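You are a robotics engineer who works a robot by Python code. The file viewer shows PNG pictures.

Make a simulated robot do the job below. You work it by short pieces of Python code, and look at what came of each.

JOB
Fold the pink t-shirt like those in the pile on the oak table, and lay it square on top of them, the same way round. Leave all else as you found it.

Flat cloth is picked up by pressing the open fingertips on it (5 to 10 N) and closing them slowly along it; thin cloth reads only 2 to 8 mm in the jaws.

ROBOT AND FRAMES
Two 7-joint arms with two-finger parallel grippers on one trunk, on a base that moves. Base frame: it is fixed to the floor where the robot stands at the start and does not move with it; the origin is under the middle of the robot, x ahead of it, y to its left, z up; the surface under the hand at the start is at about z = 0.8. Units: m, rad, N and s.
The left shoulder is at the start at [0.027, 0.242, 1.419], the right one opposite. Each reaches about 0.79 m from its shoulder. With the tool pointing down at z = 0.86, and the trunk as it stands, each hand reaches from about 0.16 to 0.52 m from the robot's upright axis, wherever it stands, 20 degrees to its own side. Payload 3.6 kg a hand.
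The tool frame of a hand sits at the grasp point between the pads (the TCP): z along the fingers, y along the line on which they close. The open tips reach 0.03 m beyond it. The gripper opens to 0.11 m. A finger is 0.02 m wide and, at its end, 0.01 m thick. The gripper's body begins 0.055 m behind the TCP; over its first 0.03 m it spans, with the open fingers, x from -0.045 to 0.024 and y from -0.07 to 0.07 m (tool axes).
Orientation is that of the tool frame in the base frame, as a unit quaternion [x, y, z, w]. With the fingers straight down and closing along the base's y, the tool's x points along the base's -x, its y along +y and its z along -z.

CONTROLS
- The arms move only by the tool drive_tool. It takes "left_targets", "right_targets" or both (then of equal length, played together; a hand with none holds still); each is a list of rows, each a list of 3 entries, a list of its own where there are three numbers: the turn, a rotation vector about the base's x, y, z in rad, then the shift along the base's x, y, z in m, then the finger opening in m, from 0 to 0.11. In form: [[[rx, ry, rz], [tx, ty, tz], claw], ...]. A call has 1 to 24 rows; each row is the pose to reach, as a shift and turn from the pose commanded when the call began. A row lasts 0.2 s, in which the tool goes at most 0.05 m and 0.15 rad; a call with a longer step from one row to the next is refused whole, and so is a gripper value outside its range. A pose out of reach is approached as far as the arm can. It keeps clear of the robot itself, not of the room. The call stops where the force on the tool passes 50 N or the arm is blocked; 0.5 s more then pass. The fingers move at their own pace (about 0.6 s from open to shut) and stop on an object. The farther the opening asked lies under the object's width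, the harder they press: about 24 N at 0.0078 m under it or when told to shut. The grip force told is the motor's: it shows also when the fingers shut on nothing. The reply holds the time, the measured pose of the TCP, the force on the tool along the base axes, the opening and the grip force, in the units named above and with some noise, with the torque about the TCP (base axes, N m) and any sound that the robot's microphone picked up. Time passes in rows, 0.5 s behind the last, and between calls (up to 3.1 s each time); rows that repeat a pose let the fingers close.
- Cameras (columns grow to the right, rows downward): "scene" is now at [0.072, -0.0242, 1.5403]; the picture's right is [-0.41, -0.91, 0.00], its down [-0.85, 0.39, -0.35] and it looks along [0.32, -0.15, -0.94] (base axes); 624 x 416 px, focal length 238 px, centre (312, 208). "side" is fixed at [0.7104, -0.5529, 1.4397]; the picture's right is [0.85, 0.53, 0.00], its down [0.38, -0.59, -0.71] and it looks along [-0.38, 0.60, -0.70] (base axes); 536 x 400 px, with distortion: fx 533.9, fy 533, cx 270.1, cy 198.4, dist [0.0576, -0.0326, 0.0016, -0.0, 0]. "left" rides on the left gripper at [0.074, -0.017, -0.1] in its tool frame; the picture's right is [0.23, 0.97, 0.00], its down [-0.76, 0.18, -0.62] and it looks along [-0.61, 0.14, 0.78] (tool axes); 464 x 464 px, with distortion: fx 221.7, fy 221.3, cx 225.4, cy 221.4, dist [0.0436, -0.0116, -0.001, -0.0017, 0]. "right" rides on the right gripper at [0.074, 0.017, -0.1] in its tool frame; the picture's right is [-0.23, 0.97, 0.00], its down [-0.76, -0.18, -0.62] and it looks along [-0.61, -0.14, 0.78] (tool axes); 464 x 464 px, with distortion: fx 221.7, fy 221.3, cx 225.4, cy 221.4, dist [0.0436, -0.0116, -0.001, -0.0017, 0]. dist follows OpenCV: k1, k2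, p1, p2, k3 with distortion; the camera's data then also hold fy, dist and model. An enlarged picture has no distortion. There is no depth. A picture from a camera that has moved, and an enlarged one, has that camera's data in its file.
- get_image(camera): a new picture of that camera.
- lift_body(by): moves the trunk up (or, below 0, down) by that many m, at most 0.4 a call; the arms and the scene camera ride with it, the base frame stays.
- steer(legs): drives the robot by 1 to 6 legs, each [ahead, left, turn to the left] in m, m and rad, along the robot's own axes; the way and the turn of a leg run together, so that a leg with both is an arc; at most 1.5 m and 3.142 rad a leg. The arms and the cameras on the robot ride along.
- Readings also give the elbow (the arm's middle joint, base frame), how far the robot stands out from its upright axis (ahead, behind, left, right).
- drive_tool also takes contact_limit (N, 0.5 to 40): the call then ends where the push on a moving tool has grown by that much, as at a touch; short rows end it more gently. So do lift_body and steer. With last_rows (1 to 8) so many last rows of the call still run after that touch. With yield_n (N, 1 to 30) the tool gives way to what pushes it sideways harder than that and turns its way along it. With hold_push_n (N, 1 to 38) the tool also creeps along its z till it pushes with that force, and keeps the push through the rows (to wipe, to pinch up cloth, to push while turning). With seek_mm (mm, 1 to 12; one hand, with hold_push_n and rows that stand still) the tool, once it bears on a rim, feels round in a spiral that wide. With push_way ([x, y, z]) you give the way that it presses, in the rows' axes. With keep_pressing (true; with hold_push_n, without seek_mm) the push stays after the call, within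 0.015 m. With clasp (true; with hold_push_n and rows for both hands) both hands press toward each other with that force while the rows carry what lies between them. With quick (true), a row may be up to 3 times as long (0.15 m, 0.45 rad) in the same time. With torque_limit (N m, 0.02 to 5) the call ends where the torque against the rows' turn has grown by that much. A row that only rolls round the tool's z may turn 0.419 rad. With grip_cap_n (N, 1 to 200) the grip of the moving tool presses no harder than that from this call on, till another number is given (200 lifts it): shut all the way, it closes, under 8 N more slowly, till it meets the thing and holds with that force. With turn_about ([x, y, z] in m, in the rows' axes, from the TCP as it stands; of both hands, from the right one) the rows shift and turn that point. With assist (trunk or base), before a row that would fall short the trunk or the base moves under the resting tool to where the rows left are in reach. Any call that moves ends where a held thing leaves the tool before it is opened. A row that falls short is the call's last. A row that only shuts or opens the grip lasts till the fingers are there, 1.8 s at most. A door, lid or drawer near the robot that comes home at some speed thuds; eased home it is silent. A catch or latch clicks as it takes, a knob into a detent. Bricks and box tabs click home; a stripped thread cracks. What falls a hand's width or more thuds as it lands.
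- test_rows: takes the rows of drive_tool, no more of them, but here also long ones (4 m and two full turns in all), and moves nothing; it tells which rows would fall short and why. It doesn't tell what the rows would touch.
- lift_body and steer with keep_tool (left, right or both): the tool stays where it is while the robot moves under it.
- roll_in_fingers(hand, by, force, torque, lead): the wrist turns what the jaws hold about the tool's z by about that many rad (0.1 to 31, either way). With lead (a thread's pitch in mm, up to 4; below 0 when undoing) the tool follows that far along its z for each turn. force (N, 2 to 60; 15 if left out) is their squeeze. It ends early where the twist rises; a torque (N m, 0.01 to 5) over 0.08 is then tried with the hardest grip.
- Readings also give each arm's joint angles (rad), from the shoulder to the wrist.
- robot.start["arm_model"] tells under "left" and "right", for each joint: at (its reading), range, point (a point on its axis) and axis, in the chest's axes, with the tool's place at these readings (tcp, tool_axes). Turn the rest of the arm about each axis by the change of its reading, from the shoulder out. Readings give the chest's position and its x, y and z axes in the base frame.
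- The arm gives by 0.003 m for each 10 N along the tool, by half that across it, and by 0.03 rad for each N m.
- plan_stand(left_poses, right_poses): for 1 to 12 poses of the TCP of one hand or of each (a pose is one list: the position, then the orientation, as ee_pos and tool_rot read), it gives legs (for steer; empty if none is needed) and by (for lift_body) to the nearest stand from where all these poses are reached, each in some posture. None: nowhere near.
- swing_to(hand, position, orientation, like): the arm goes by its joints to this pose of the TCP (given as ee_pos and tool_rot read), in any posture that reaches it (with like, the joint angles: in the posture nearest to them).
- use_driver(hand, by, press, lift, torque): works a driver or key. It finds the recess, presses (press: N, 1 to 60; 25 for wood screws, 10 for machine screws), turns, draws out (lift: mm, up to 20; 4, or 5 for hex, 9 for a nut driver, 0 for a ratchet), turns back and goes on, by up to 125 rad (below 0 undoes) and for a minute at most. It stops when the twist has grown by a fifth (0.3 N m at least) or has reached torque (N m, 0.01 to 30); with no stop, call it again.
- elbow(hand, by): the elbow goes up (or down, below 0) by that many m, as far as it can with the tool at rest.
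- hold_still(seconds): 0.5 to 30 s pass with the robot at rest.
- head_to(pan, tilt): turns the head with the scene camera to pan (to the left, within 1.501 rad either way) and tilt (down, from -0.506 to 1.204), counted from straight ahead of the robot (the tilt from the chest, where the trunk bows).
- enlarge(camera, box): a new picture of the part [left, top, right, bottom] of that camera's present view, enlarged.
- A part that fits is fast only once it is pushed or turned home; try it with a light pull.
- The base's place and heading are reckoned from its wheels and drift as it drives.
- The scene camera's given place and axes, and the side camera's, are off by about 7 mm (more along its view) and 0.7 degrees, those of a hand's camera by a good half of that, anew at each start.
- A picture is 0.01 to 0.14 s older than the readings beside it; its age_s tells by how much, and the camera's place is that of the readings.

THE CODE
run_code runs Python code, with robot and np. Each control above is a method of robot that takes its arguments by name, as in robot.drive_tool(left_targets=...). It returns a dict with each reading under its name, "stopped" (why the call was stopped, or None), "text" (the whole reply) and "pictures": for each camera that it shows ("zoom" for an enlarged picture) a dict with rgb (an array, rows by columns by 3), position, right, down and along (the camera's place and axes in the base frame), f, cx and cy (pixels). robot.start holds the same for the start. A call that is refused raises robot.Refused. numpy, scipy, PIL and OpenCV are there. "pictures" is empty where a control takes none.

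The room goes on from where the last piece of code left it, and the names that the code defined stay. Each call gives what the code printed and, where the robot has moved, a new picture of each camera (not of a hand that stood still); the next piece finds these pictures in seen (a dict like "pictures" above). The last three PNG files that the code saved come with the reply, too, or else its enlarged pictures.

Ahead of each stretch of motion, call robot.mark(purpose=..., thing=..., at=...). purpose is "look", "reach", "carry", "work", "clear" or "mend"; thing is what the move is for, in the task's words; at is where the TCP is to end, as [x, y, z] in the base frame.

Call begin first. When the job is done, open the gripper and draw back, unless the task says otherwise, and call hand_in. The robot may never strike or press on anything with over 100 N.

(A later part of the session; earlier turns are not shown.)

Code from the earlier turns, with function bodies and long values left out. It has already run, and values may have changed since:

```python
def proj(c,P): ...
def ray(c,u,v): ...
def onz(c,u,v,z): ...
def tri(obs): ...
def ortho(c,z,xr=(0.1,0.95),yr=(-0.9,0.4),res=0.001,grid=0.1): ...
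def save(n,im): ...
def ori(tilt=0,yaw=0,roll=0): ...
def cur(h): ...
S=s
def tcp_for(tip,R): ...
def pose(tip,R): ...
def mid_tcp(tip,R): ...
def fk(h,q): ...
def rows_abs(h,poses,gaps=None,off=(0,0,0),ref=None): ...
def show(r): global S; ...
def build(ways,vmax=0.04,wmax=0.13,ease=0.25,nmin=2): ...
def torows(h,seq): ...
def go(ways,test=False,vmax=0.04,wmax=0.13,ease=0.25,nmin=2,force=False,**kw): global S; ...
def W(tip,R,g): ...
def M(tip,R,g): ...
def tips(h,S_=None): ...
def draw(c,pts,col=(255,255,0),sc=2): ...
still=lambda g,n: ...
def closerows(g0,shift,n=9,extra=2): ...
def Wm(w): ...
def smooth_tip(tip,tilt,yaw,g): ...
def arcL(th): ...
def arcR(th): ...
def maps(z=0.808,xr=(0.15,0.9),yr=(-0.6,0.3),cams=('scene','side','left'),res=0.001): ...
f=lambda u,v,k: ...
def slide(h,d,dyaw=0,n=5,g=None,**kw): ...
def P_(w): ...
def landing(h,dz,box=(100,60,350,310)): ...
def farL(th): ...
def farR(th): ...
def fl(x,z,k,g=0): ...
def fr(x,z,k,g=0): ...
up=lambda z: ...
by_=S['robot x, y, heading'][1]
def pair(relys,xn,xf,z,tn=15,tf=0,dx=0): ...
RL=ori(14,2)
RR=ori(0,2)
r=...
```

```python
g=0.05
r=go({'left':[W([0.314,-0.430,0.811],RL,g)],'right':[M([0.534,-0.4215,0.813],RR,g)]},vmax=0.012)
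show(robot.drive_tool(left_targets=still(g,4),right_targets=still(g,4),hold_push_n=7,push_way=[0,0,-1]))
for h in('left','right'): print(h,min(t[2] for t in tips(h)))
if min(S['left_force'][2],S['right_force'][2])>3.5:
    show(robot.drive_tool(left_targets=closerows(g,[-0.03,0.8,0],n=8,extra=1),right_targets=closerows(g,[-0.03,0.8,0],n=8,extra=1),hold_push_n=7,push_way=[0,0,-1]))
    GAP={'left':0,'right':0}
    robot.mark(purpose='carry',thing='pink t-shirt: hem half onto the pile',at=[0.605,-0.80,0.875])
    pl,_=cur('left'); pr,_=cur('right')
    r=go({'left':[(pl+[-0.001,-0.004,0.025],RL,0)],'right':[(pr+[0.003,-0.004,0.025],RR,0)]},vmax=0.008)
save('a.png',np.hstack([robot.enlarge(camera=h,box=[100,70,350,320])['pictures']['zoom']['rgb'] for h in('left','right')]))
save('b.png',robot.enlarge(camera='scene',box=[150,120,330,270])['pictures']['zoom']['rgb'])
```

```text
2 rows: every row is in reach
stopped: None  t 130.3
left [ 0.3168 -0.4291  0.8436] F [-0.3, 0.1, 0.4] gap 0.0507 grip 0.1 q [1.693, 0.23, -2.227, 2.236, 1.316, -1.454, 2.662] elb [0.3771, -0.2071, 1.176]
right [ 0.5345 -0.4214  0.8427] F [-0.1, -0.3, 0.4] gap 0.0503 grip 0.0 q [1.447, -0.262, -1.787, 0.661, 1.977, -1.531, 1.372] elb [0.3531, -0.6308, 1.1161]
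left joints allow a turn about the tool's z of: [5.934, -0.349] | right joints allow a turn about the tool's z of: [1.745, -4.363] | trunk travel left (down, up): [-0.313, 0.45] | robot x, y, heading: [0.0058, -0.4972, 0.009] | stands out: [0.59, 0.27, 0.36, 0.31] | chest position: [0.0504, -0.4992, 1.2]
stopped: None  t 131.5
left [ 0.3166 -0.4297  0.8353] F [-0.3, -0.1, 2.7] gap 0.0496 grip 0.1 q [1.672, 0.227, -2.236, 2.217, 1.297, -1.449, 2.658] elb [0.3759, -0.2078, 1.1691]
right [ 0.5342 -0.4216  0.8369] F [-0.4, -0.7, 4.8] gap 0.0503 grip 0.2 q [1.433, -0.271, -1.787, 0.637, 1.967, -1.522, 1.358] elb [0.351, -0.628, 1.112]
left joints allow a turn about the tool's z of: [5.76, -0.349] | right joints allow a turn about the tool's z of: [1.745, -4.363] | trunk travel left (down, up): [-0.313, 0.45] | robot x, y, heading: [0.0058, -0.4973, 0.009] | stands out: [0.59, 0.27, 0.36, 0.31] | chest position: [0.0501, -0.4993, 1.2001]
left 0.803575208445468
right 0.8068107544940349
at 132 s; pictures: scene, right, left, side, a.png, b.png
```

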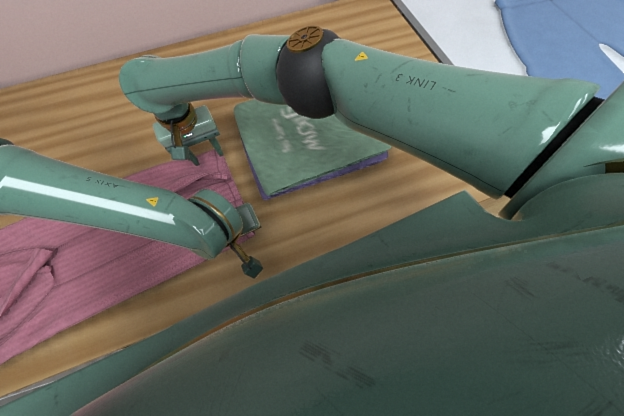

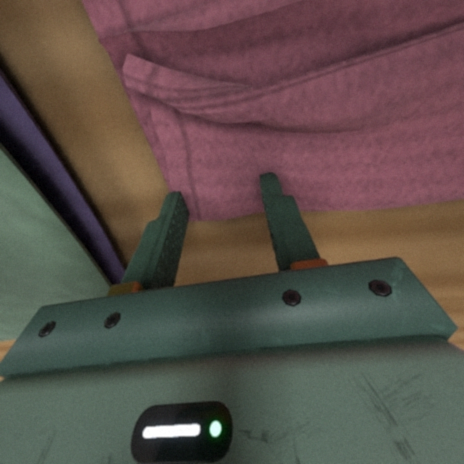

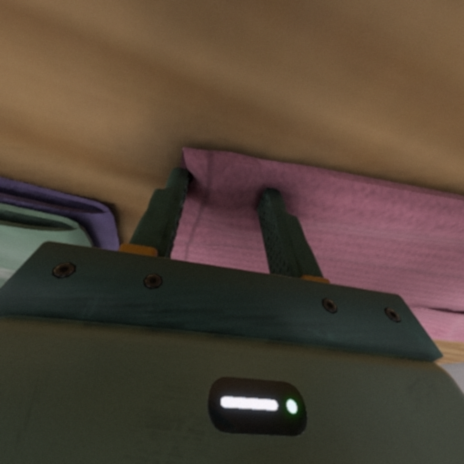

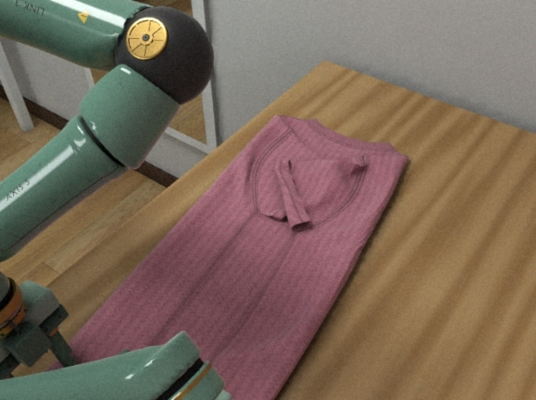

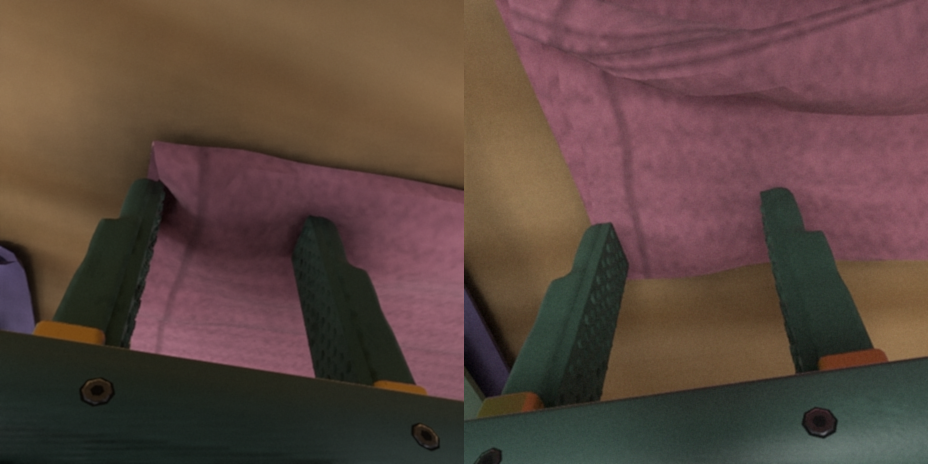

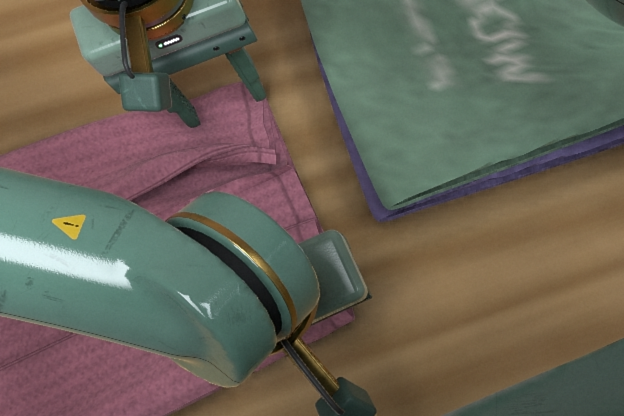

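```python
show(robot.drive_tool(left_targets=still(g,2)+closerows(g,[-0.03,0.8,0],n=8,extra=1),right_targets=still(g,2)+closerows(g,[-0.03,0.8,0],n=8,extra=1),hold_push_n=7,push_way=[0,0,-1]))
GAP={'left':0,'right':0}
save('c.png',np.hstack([robot.enlarge(camera=h,box=[100,70,350,320])['pictures']['zoom']['rgb'] for h in('left','right')]))
robot.mark(purpose='carry',thing='pink t-shirt: hem half onto the pile',at=[0.605,-0.80,0.875])
pl,_=cur('left'); pr,_=cur('right')
r=go({'left':[(pl+[-0.001,-0.004,0.025],RL,0)],'right':[(pr+[0.003,-0.004,0.025],RR,0)]},vmax=0.008)
save('a.png',np.hstack([robot.enlarge(camera=h,box=[100,70,350,320])['pictures']['zoom']['rgb'] for h in('left','right')]))
save('b.png',robot.enlarge(camera='scene',box=[150,120,330,270])['pictures']['zoom']['rgb'])
```

```text
stopped: None  t 138.7
left [ 0.3155 -0.4128  0.835 ] F [-0.3, -1.0, 6.9] gap 0.0078 grip 8.7 q [1.676, 0.283, -2.258, 2.253, 1.255, -1.442, 2.644] elb [0.373, -0.1901, 1.17]
right [ 0.5335 -0.4042  0.8364] F [0.5, -2.0, 7.8] gap 0.0078 grip 22.7 q [1.407, -0.37, -1.768, 0.475, 1.962, -1.527, 1.3] elb [0.337, -0.5999, 1.109]
left joints allow a turn about the tool's z of: [5.76, -0.349] | right joints allow a turn about the tool's z of: [1.745, -4.189] | trunk travel left (down, up): [-0.313, 0.45] | robot x, y, heading: [0.0058, -0.4972, 0.009] | stands out: [0.59, 0.27, 0.38, 0.31] | chest position: [0.0497, -0.4997, 1.2001]
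4 rows: every row is in reach
stopped: None  t 140.0
left [ 0.3154 -0.4151  0.8579] F [-0.1, 0.2, -0.1] gap 0.007 grip 6.4 q [1.684, 0.321, -2.18, 2.297, 1.34, -1.51, 2.634] elb [0.371, -0.1801, 1.1751]
right [ 0.5366 -0.4079  0.8584] F [0.1, 0.2, -0.4] gap 0.0078 grip 22.2 q [1.459, -0.311, -1.751, 0.597, 1.986, -1.569, 1.368] elb [0.3488, -0.6169, 1.122]
left joints allow a turn about the tool's z of: [5.76, -0.349] | right joints allow a turn about the tool's z of: [1.745, -4.363] | trunk travel left (down, up): [-0.313, 0.45] | robot x, y, heading: [0.0058, -0.4972, 0.009] | stands out: [0.59, 0.27, 0.39, 0.31] | chest position: [0.0505, -0.499, 1.2004]
at 140 s; pictures: scene, right, left, side, c.png, a.png, b.png
```

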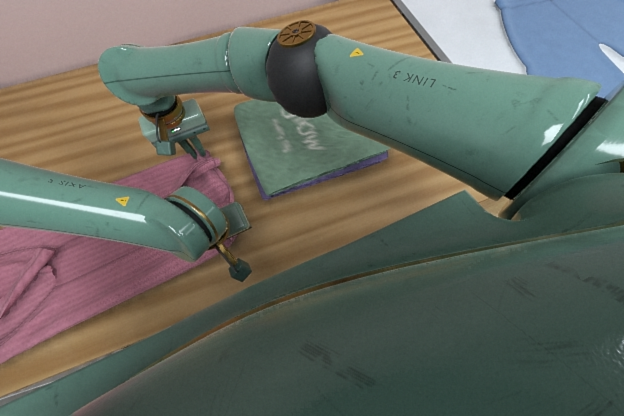

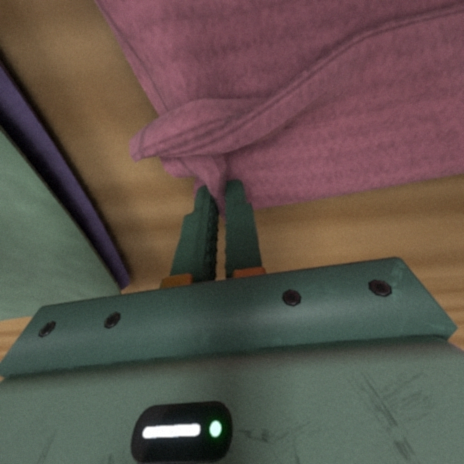

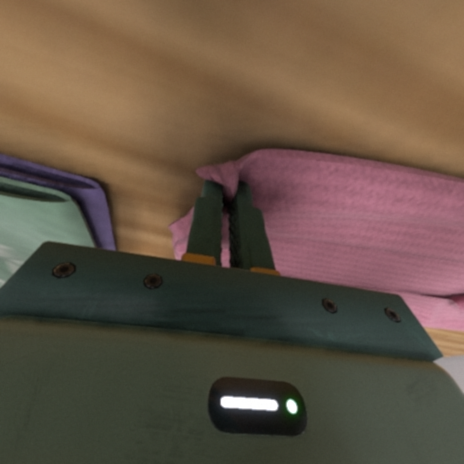

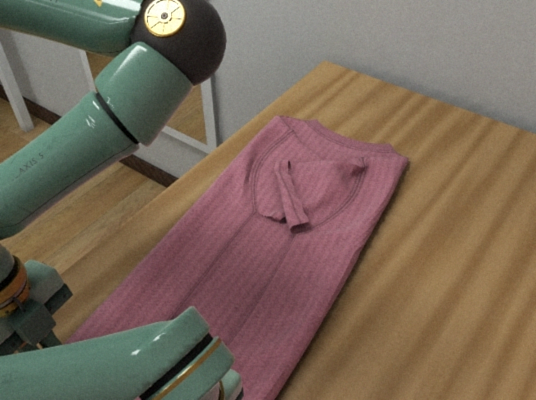

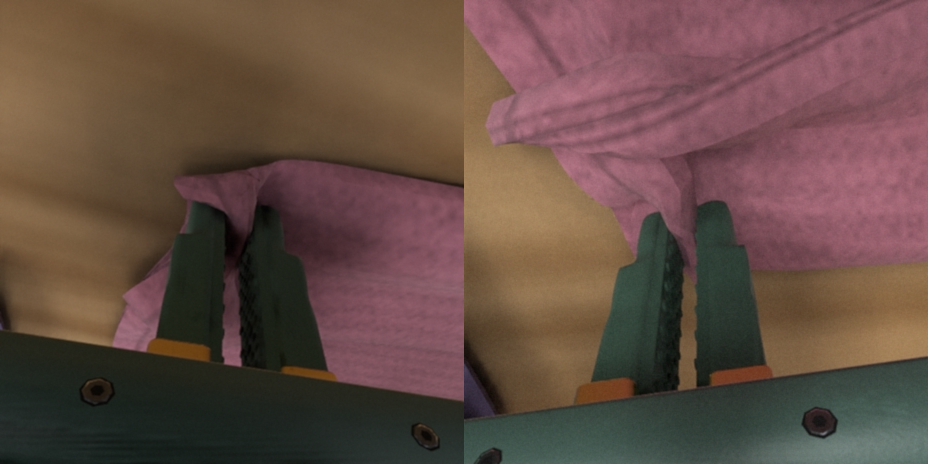

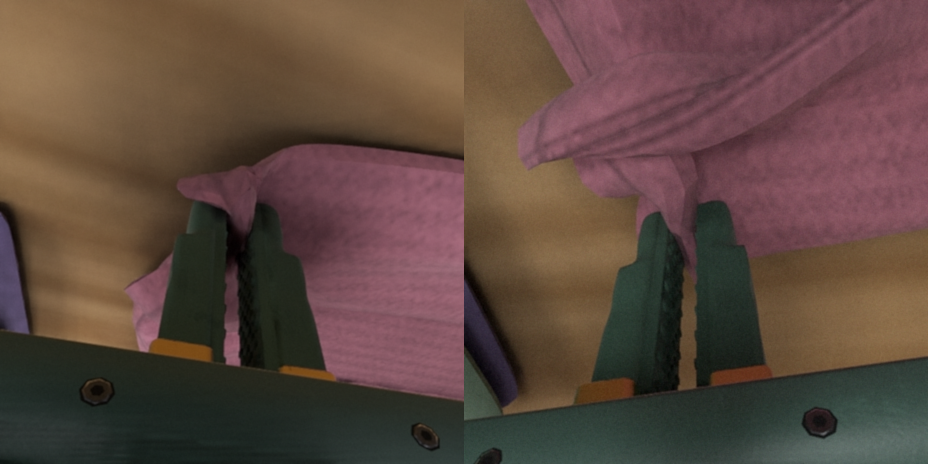

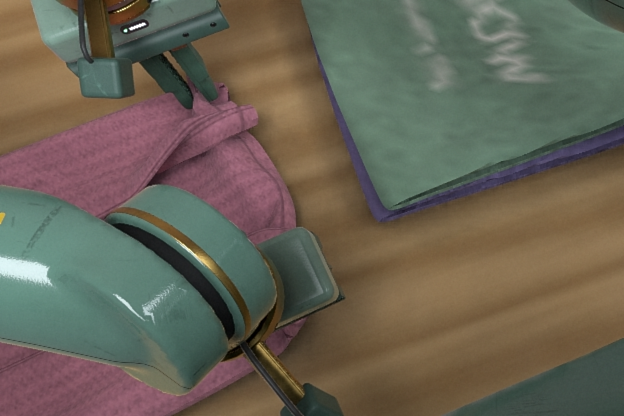

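```python
RL2=ori(12,-3); RR2=ori(3,-3)
r=go({'left':[W([0.325,-0.435,0.89],ori(14,0),0),W([0.362,-0.495,0.985],RL2,0)],
      'right':[M([0.548,-0.433,0.893],ori(1,0),0),M([0.585,-0.506,0.988],RR2,0)]},vmax=0.022)
if r and not r['stopped']:
    m=maps(z=0.806,xr=(0.15,0.75),yr=(-1.0,0.3),cams=('scene','side'))
```

```text
10 rows: every row is in reach
stopped: None  t 145.9
left [ 0.3653 -0.4958  1.0165] F [0.1, 0.2, -0.2] gap 0.007 grip 6.8 q [2.046, 0.197, -1.847, 2.101, 2.0, -1.524, 2.276] elb [0.3638, -0.222, 1.2931]
right [ 0.583  -0.5057  1.018 ] F [-0.3, 0.1, -0.5] gap 0.0078 grip 21.9 q [1.78, 0.044, -1.672, 1.004, 2.21, -1.82, 1.581] elb [0.3838, -0.7241, 1.2171]
left joints allow a turn about the tool's z of: [5.934, -1.745] | right joints allow a turn about the tool's z of: [1.745, -4.887] | trunk travel left (down, up): [-0.313, 0.45] | robot x, y, heading: [0.0058, -0.4972, 0.009] | stands out: [0.63, 0.27, 0.34, 0.3] | chest position: [0.0509, -0.4993, 1.1996]
at 146 s; pictures: scene, right, left, side, a.png, b.png
```

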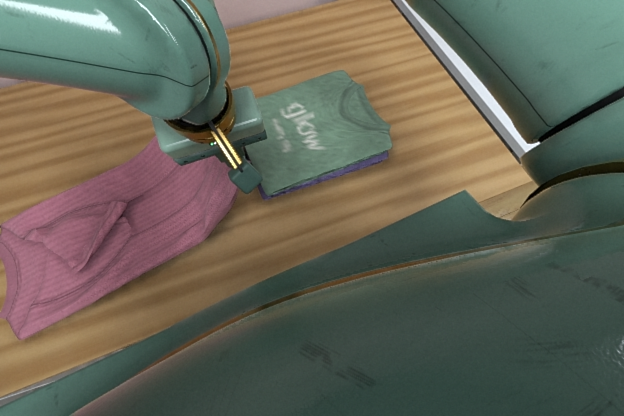

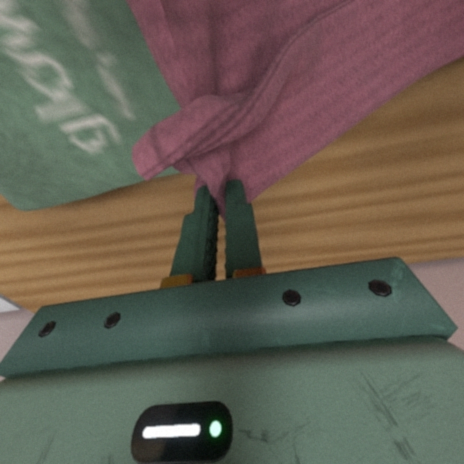

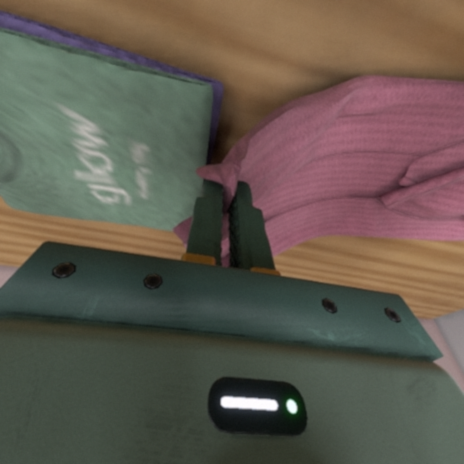

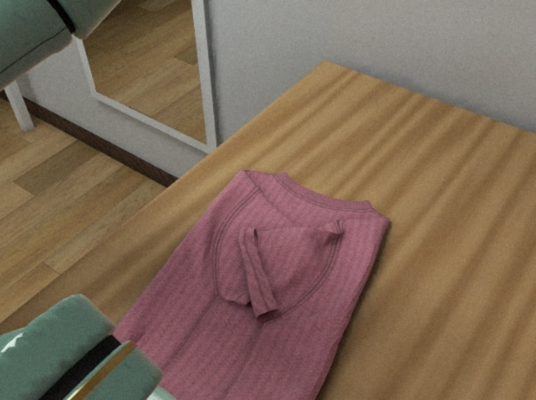

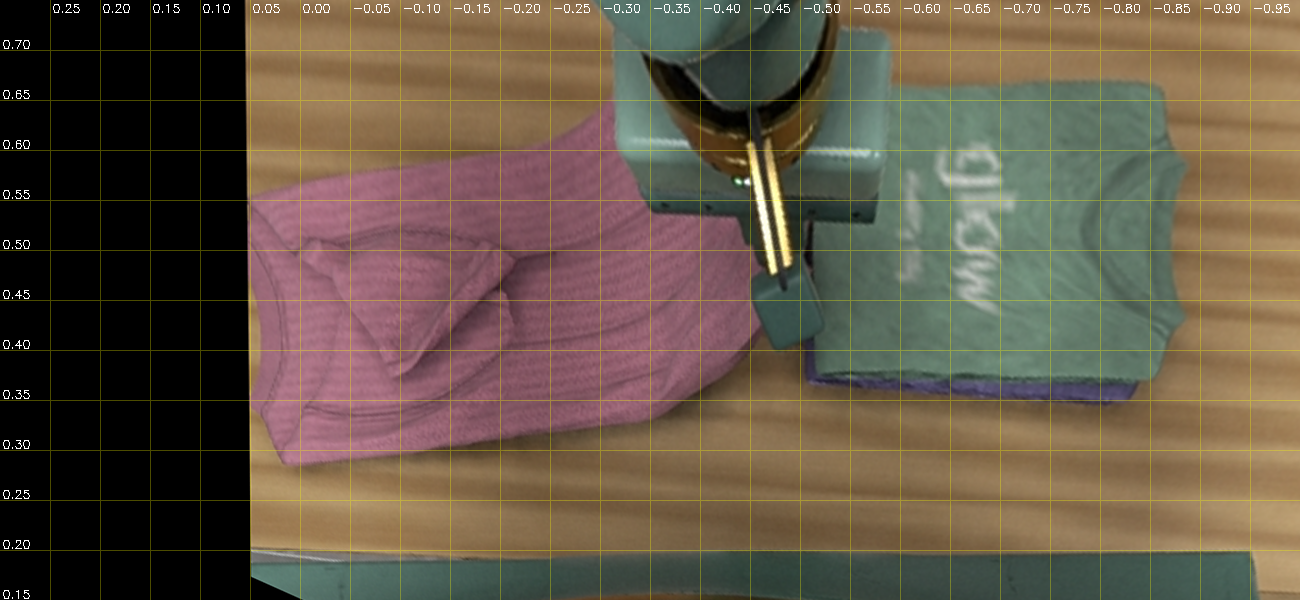

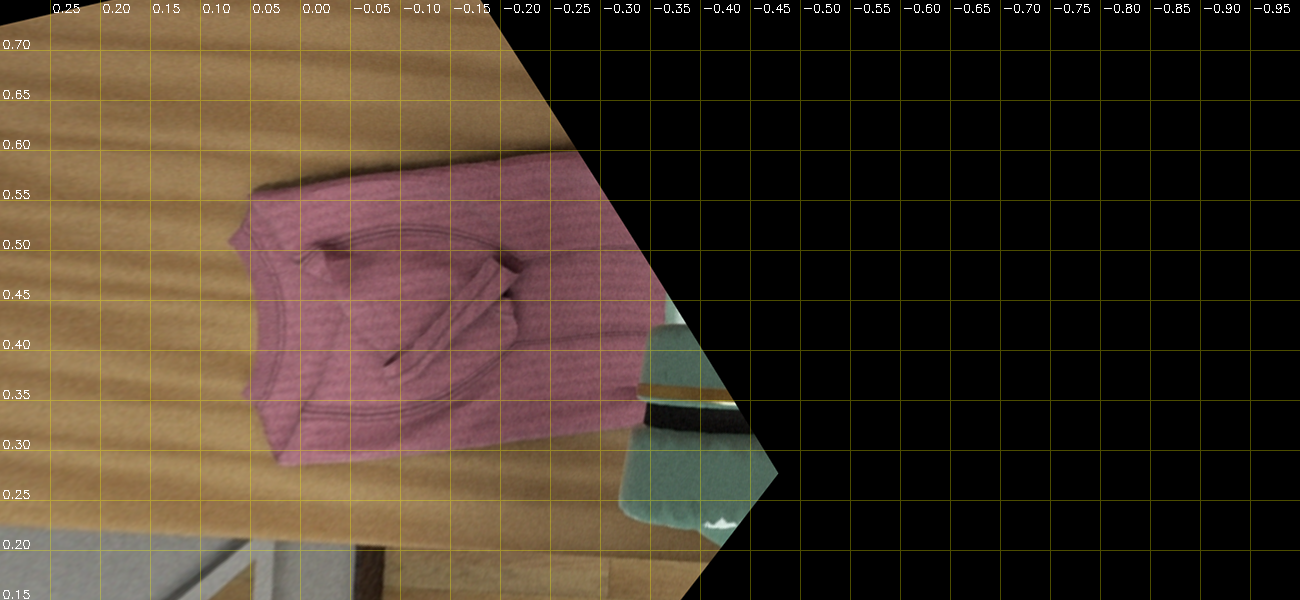

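```python
show(robot.steer(legs=[[0.055,-0.09,0],[0,-0.075,0]]))
m=maps(z=0.806,xr=(0.15,0.75),yr=(-1.0,0.1),cams=('scene','side'))
```

```text
stopped: None  t 148.5
left [ 0.4209 -0.6606  1.0165] F [-0.1, 0.1, -0.3] gap 0.007 grip 6.2 q [2.046, 0.197, -1.847, 2.101, 1.998, -1.524, 2.278] elb [0.4199, -0.3859, 1.293]
right [ 0.6397 -0.6703  1.018 ] F [-0.1, 0.0, -0.3] gap 0.0078 grip 21.9 q [1.78, 0.044, -1.672, 1.004, 2.206, -1.815, 1.585] elb [0.4401, -0.8878, 1.2174]
trunk travel left (down, up): [-0.313, 0.45] | robot x, y, heading: [0.0592, -0.6651, 0.006] | stands out: [0.63, 0.32, 0.34, 0.3] | chest position: [0.1068, -0.6651, 1.1997]
at 149 s; pictures: scene, right, left, side, a.png, b.png
```

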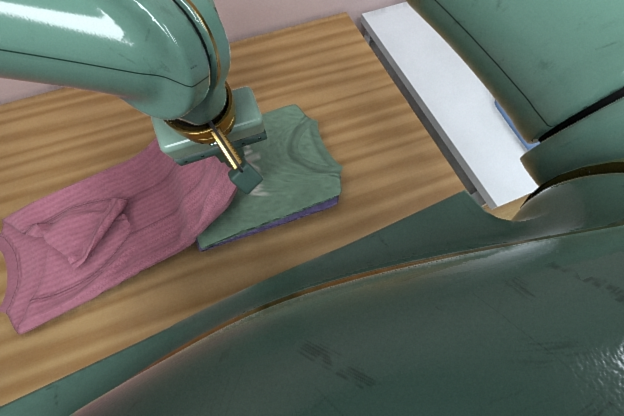

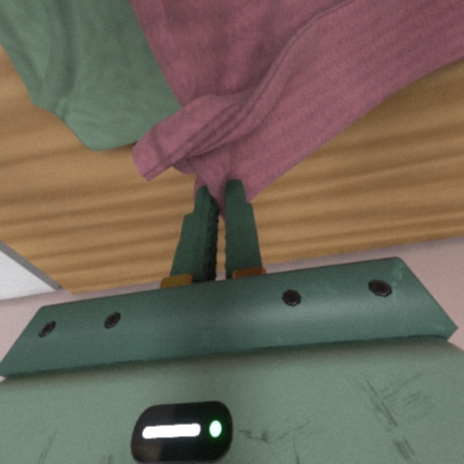

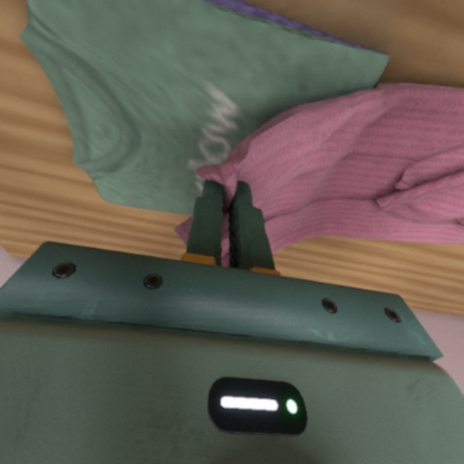

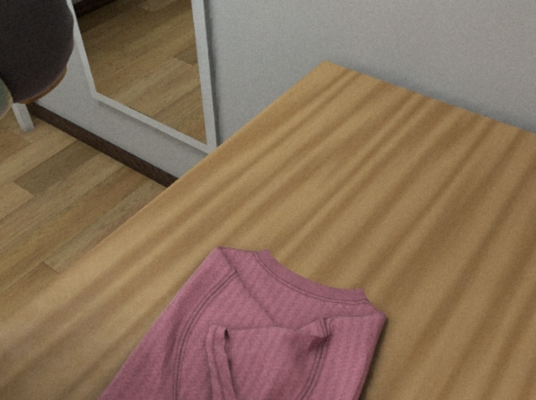

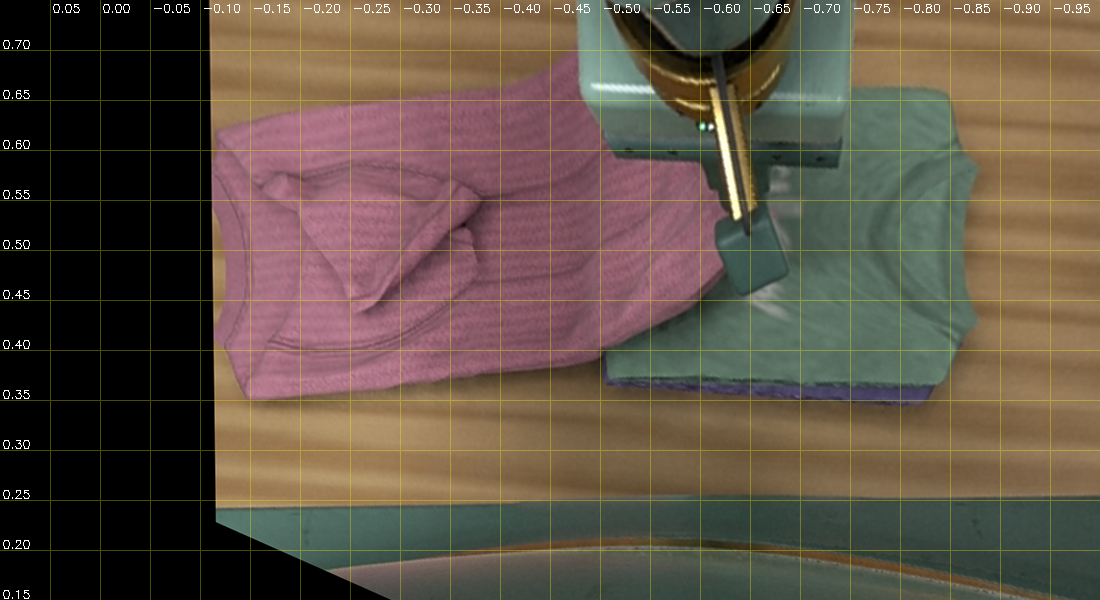

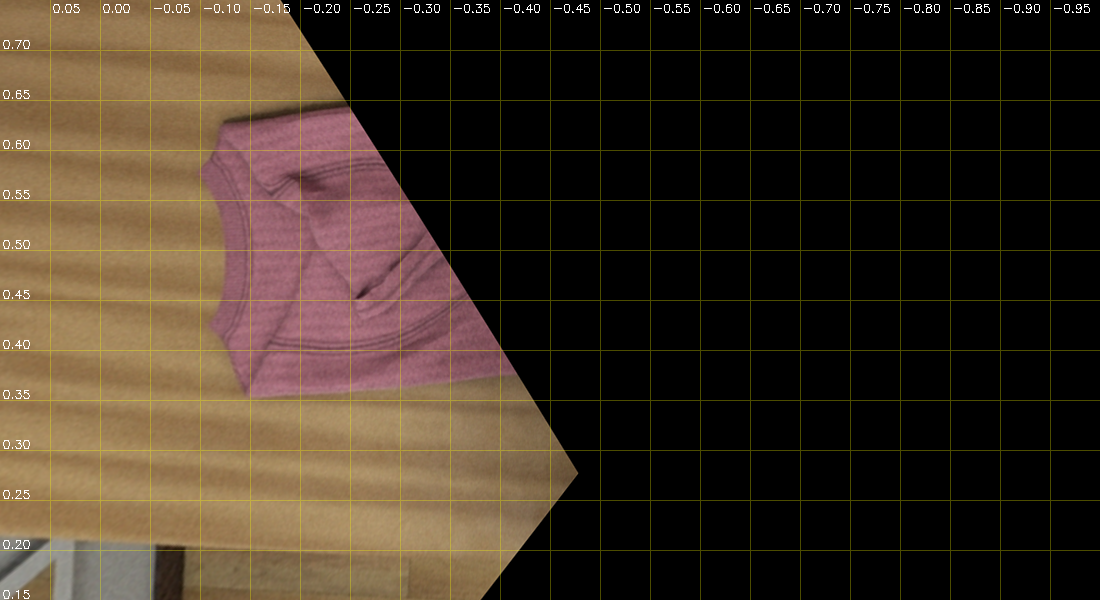

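```python
m=maps(z=0.834,xr=(0.28,0.72),yr=(-0.95,-0.35),cams=('scene','left','right'),res=0.0007)
```

```text
at 149 s; pictures: a.png, b.png, c.png
```

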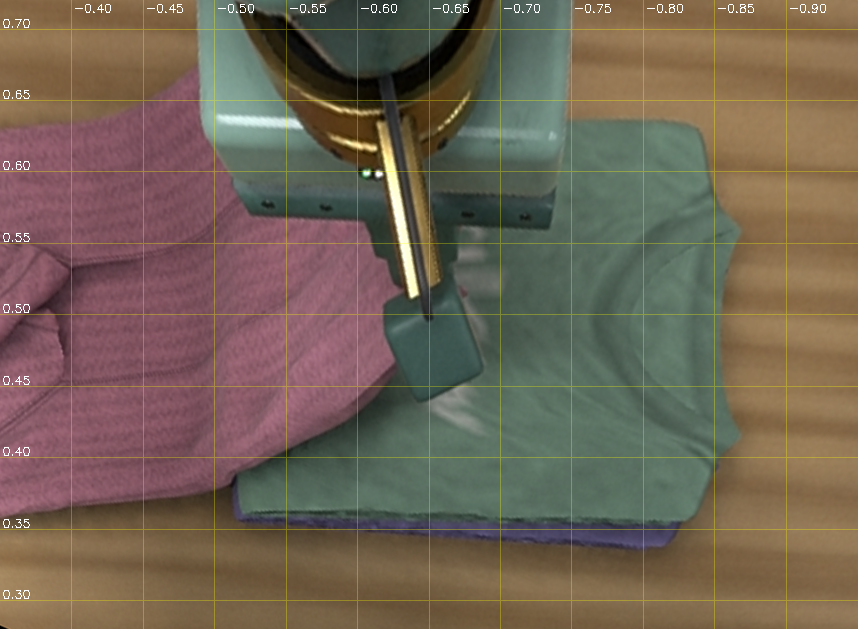

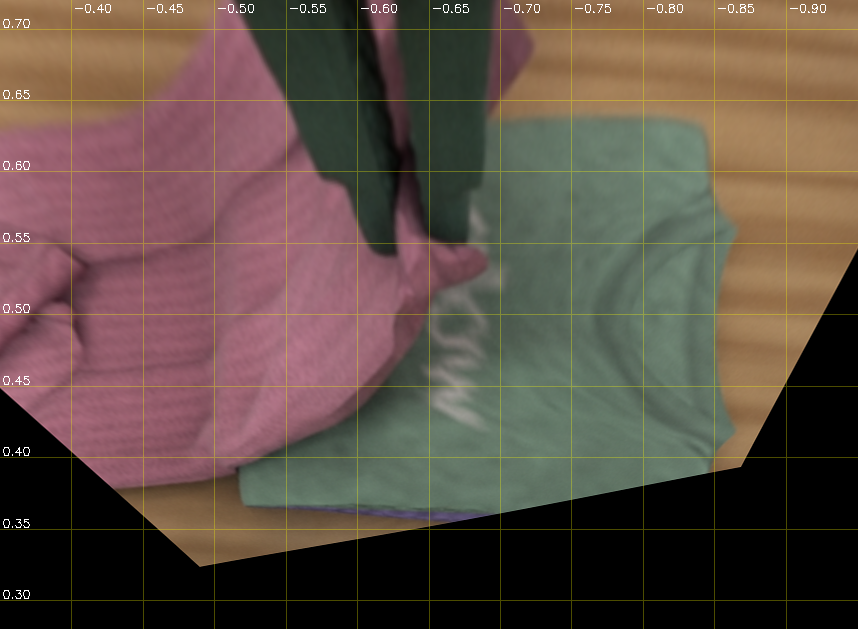

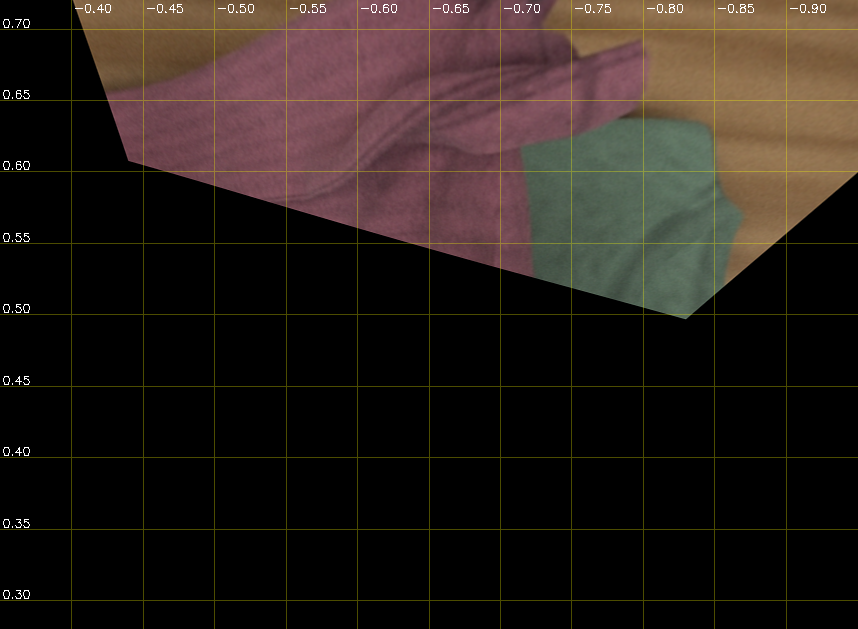

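```python
r=go({'left':[W([0.387,-0.695,0.978],RL2,0),W([0.377,-0.745,0.93],ori(13,-2),0),W([0.379,-0.78,0.872],ori(14,-1),0)],
      'right':[M([0.61,-0.706,0.981],RR2,0),M([0.60,-0.753,0.933],ori(1,-2),0),M([0.602,-0.783,0.875],ori(0,-1),0)]},vmax=0.02)
if r: m=maps(z=0.838,xr=(0.25,0.75),yr=(-0.95,-0.05),cams=('scene','left','right'),res=0.001)
```

```text
11 rows: every row is in reach
stopped: None  t 151.4
left [ 0.3818 -0.7789  0.9027] F [0.0, 0.9, -0.2] gap 0.007 grip 6.8 q [1.82, -0.286, -2.0, 1.756, 1.772, -1.433, 2.492] elb [0.4159, -0.5329, 1.2179]
right [ 0.6021 -0.7811  0.9046] F [0.1, 0.0, 0.1] gap 0.0078 grip 21.9 q [1.588, 0.41, -1.717, 1.384, 1.979, -1.63, 1.511] elb [0.4238, -1.001, 1.1581]
left joints allow a turn about the tool's z of: [5.585, -0.524] | right joints allow a turn about the tool's z of: [1.571, -4.538] | trunk travel left (down, up): [-0.313, 0.45] | robot x, y, heading: [0.0592, -0.6647, 0.006] | stands out: [0.6, 0.32, 0.31, 0.41] | chest position: [0.1071, -0.6639, 1.1997]
at 152 s; pictures: scene, right, left, side, a.png, b.png, c.png
```

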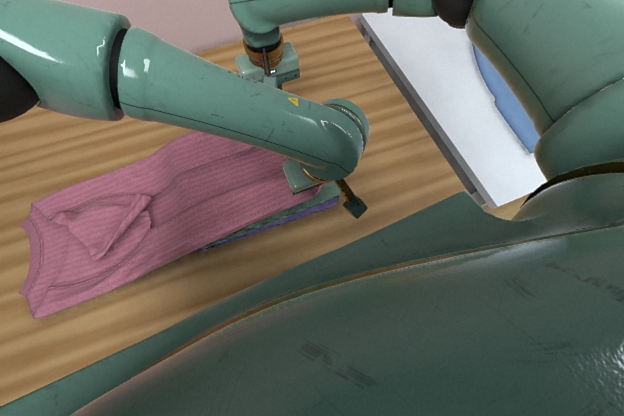

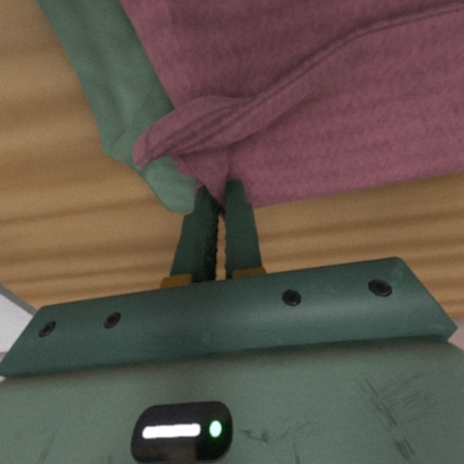

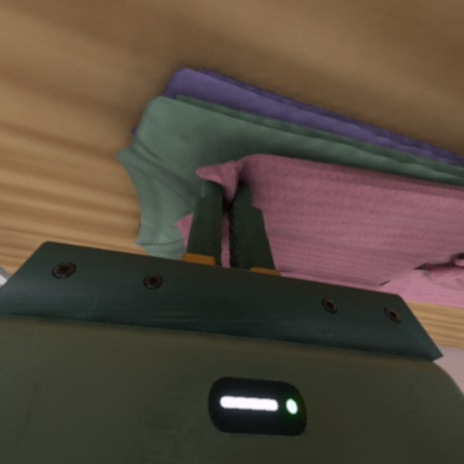

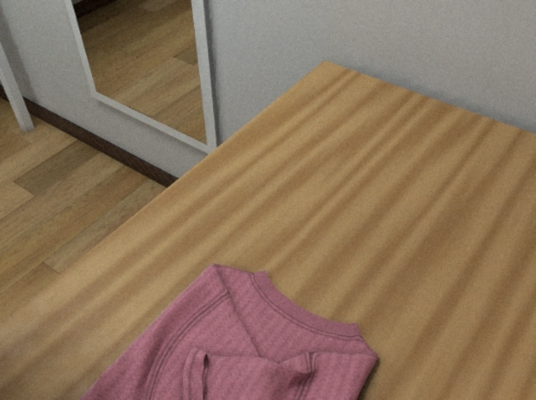

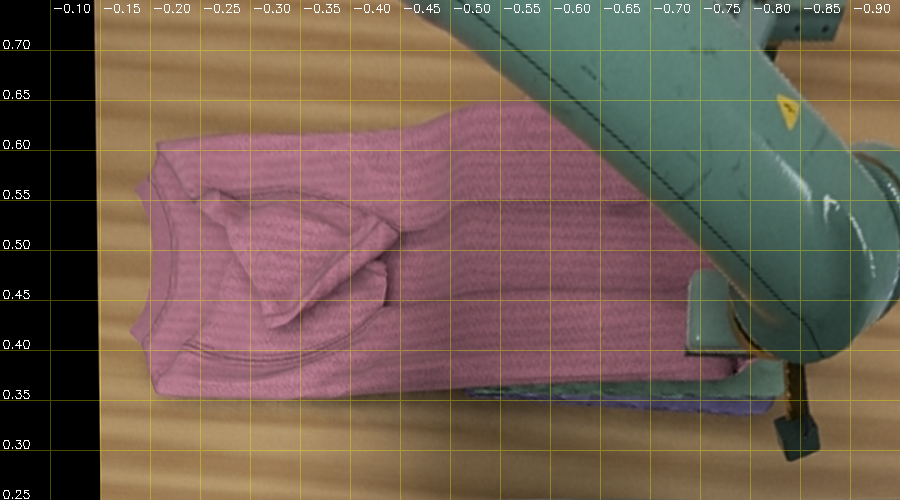

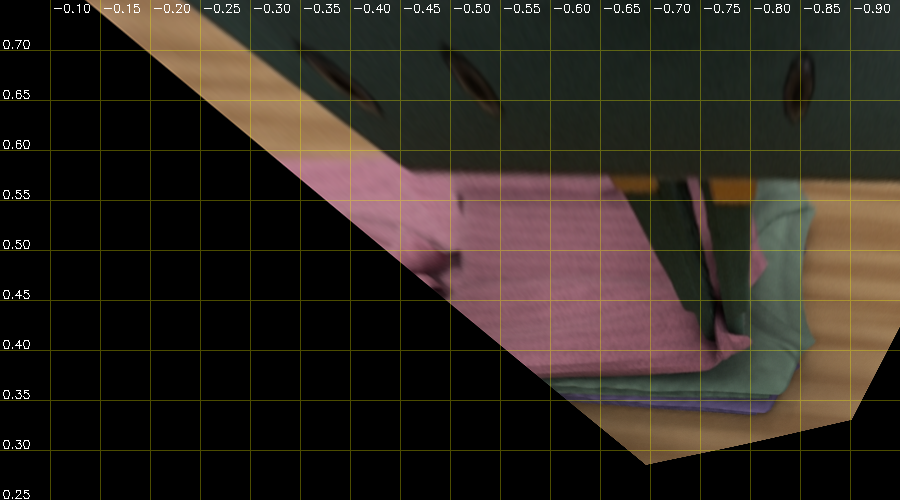

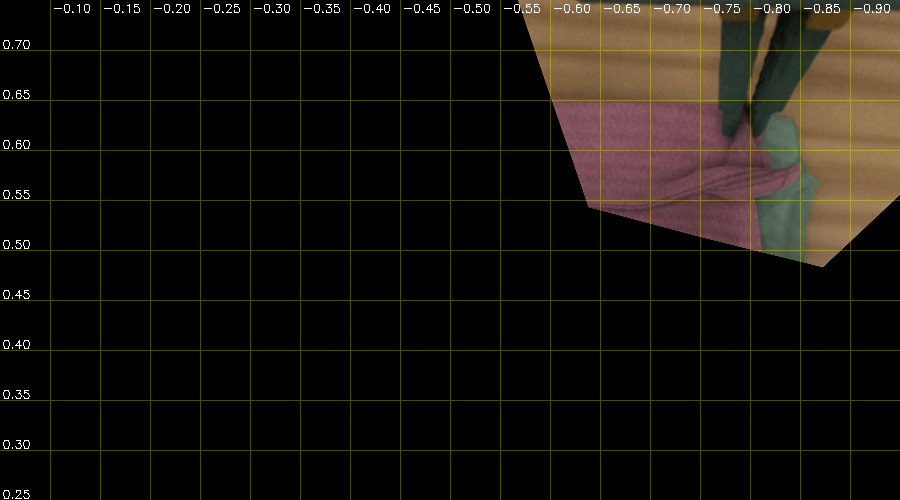

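```python
RL3=ori(14,-1); RR3=ori(0,-1)
r=go({'left':[W([0.378,-0.787,0.843],RL3,0)],'right':[M([0.602,-0.789,0.846],RR3,0)]},vmax=0.01)
robot.mark(purpose='clear',thing='pink t-shirt',at=[0.602,-0.80,0.93])
r=go({'left':[W([0.378,-0.794,0.843],RL3,0.02),W([0.378,-0.811,0.843],RL3,0.054),W([0.378,-0.814,0.86],RL3,0.058),W([0.378,-0.80,0.90],RL3,0.058)],
      'right':[M([0.602,-0.796,0.846],RR3,0.02),M([0.602,-0.813,0.846],RR3,0.054),M([0.602,-0.816,0.863],RR3,0.058),M([0.602,-0.802,0.903],RR3,0.058)]},vmax=0.01)
save('a.png',np.hstack([robot.enlarge(camera=h,box=[40,0,400,300])['pictures']['zoom']['rgb'] for h in('left','right')]))
save('b.png',robot.enlarge(camera='scene',box=[180,80,380,260])['pictures']['zoom']['rgb'])
```

```text
3 rows: every row is in reach
stopped: None  t 152.6
left [ 0.3799 -0.7866  0.8758] F [0.4, 1.3, 1.3] gap 0.007 grip 6.9 q [1.696, -0.298, -2.004, 1.693, 1.7, -1.491, 2.499] elb [0.4148, -0.5362, 1.1808]
right [ 0.6018 -0.789   0.8778] F [-0.4, 0.7, 1.6] gap 0.0078 grip 21.7 q [1.532, 0.422, -1.714, 1.36, 1.925, -1.578, 1.454] elb [0.42, -1.0041, 1.1401]
left joints allow a turn about the tool's z of: [5.411, -0.524] | right joints allow a turn about the tool's z of: [1.92, -4.538] | trunk travel left (down, up): [-0.313, 0.45] | robot x, y, heading: [0.0592, -0.6647, 0.006] | stands out: [0.6, 0.32, 0.31, 0.41] | chest position: [0.1066, -0.6637, 1.1992]
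11 rows: every row is in reach
stopped: None  t 155.1
left [ 0.3803 -0.8003  0.9307] F [0.1, -0.1, 0.2] gap 0.0581 grip 0.0 q [1.756, -0.29, -1.866, 1.705, 1.826, -1.62, 2.51] elb [0.416, -0.5357, 1.2041]
right [ 0.6025 -0.8025  0.9317] F [0.0, -0.2, 0.3] gap 0.0585 grip 0.1 q [1.634, 0.476, -1.702, 1.433, 2.037, -1.679, 1.497] elb [0.4178, -1.0198, 1.1731]
left joints allow a turn about the tool's z of: [5.585, -0.524] | right joints allow a turn about the tool's z of: [1.92, -4.712] | trunk travel left (down, up): [-0.313, 0.45] | robot x, y, heading: [0.0592, -0.6647, 0.006] | stands out: [0.6, 0.32, 0.31, 0.43] | chest position: [0.1067, -0.664, 1.2004]
at 155 s; pictures: scene, right, left, side, a.png, b.png
```

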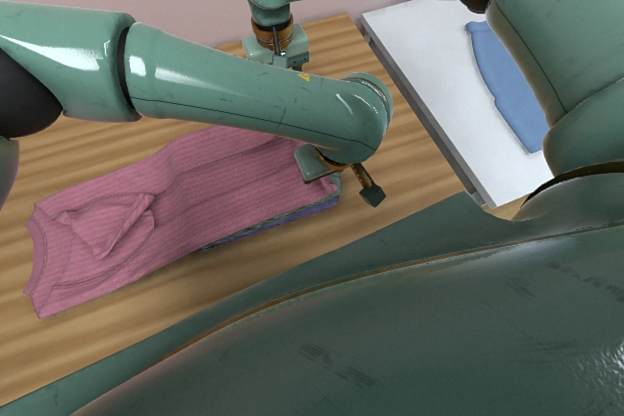

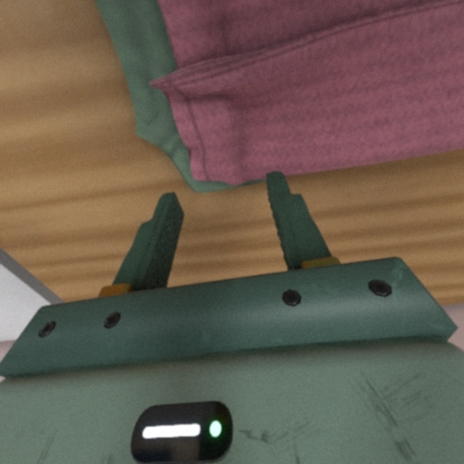

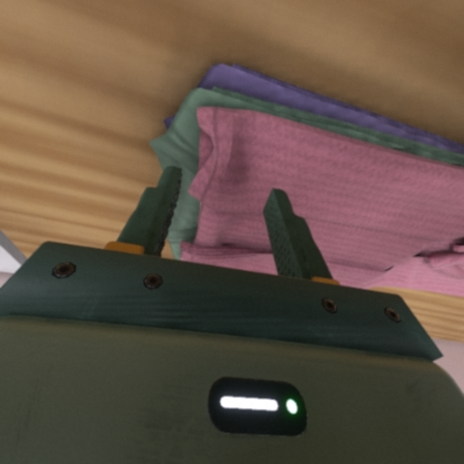

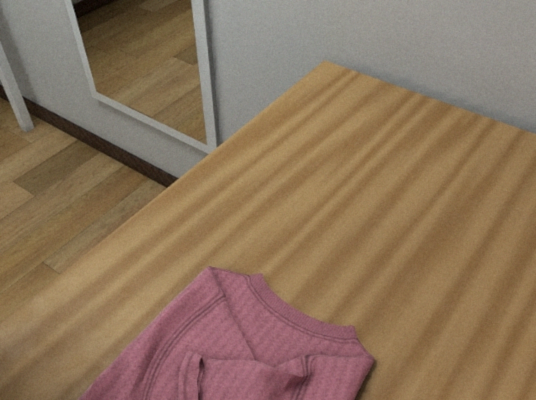

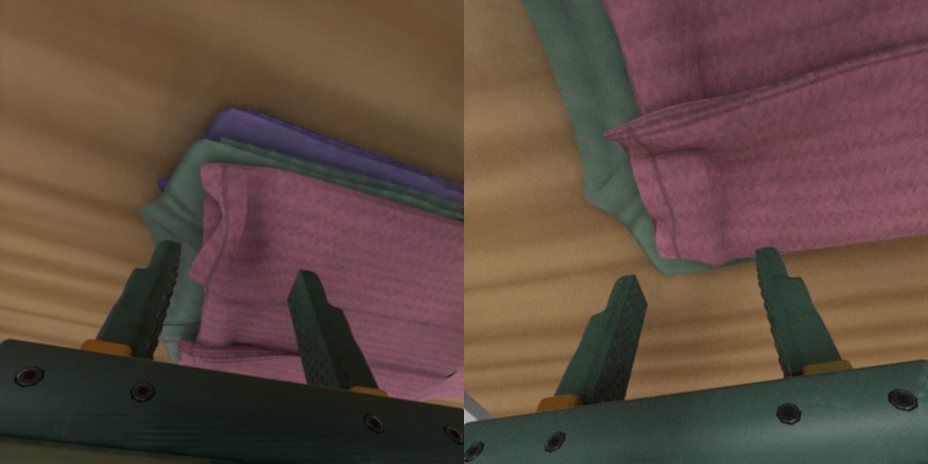

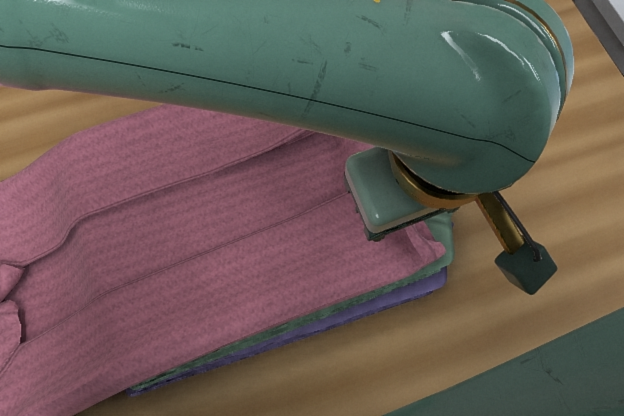

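```python
robot.mark(purpose='reach',thing='pink t-shirt, shoulders',at=[0.61,-0.21,0.838])
show(robot.steer(legs=[[-0.005,0.375,0]]))
m=maps(z=0.807,xr=(0.28,0.72),yr=(-0.5,-0.08),cams=('scene','side'),res=0.0005)
zp=robot.enlarge(camera='scene',box=[280,60,520,220])['pictures']['zoom']
save('c.png',ortho(zp,0.84,xr=(0.28,0.72),yr=(-0.95,-0.4),res=0.0007,grid=0.05))
```

```text
stopped: None  t 157.7
left [ 0.3711 -0.4233  0.9308] F [0.1, 0.2, 0.4] gap 0.0581 grip 0.1 q [1.756, -0.291, -1.866, 1.705, 1.827, -1.62, 2.51] elb [0.4048, -0.1578, 1.2039]
right [ 0.5929 -0.4239  0.9319] F [-0.2, -0.3, 0.1] gap 0.0585 grip 0.1 q [1.634, 0.476, -1.702, 1.433, 2.037, -1.677, 1.497] elb [0.4111, -0.6421, 1.1731]
trunk travel left (down, up): [-0.314, 0.449] | robot x, y, heading: [0.0475, -0.2885, 0.015] | stands out: [0.6, 0.32, 0.31, 0.43] | chest position: [0.0962, -0.2889, 1.2004]
at 158 s; pictures: scene, right, left, side, a.png, b.png, c.png
```

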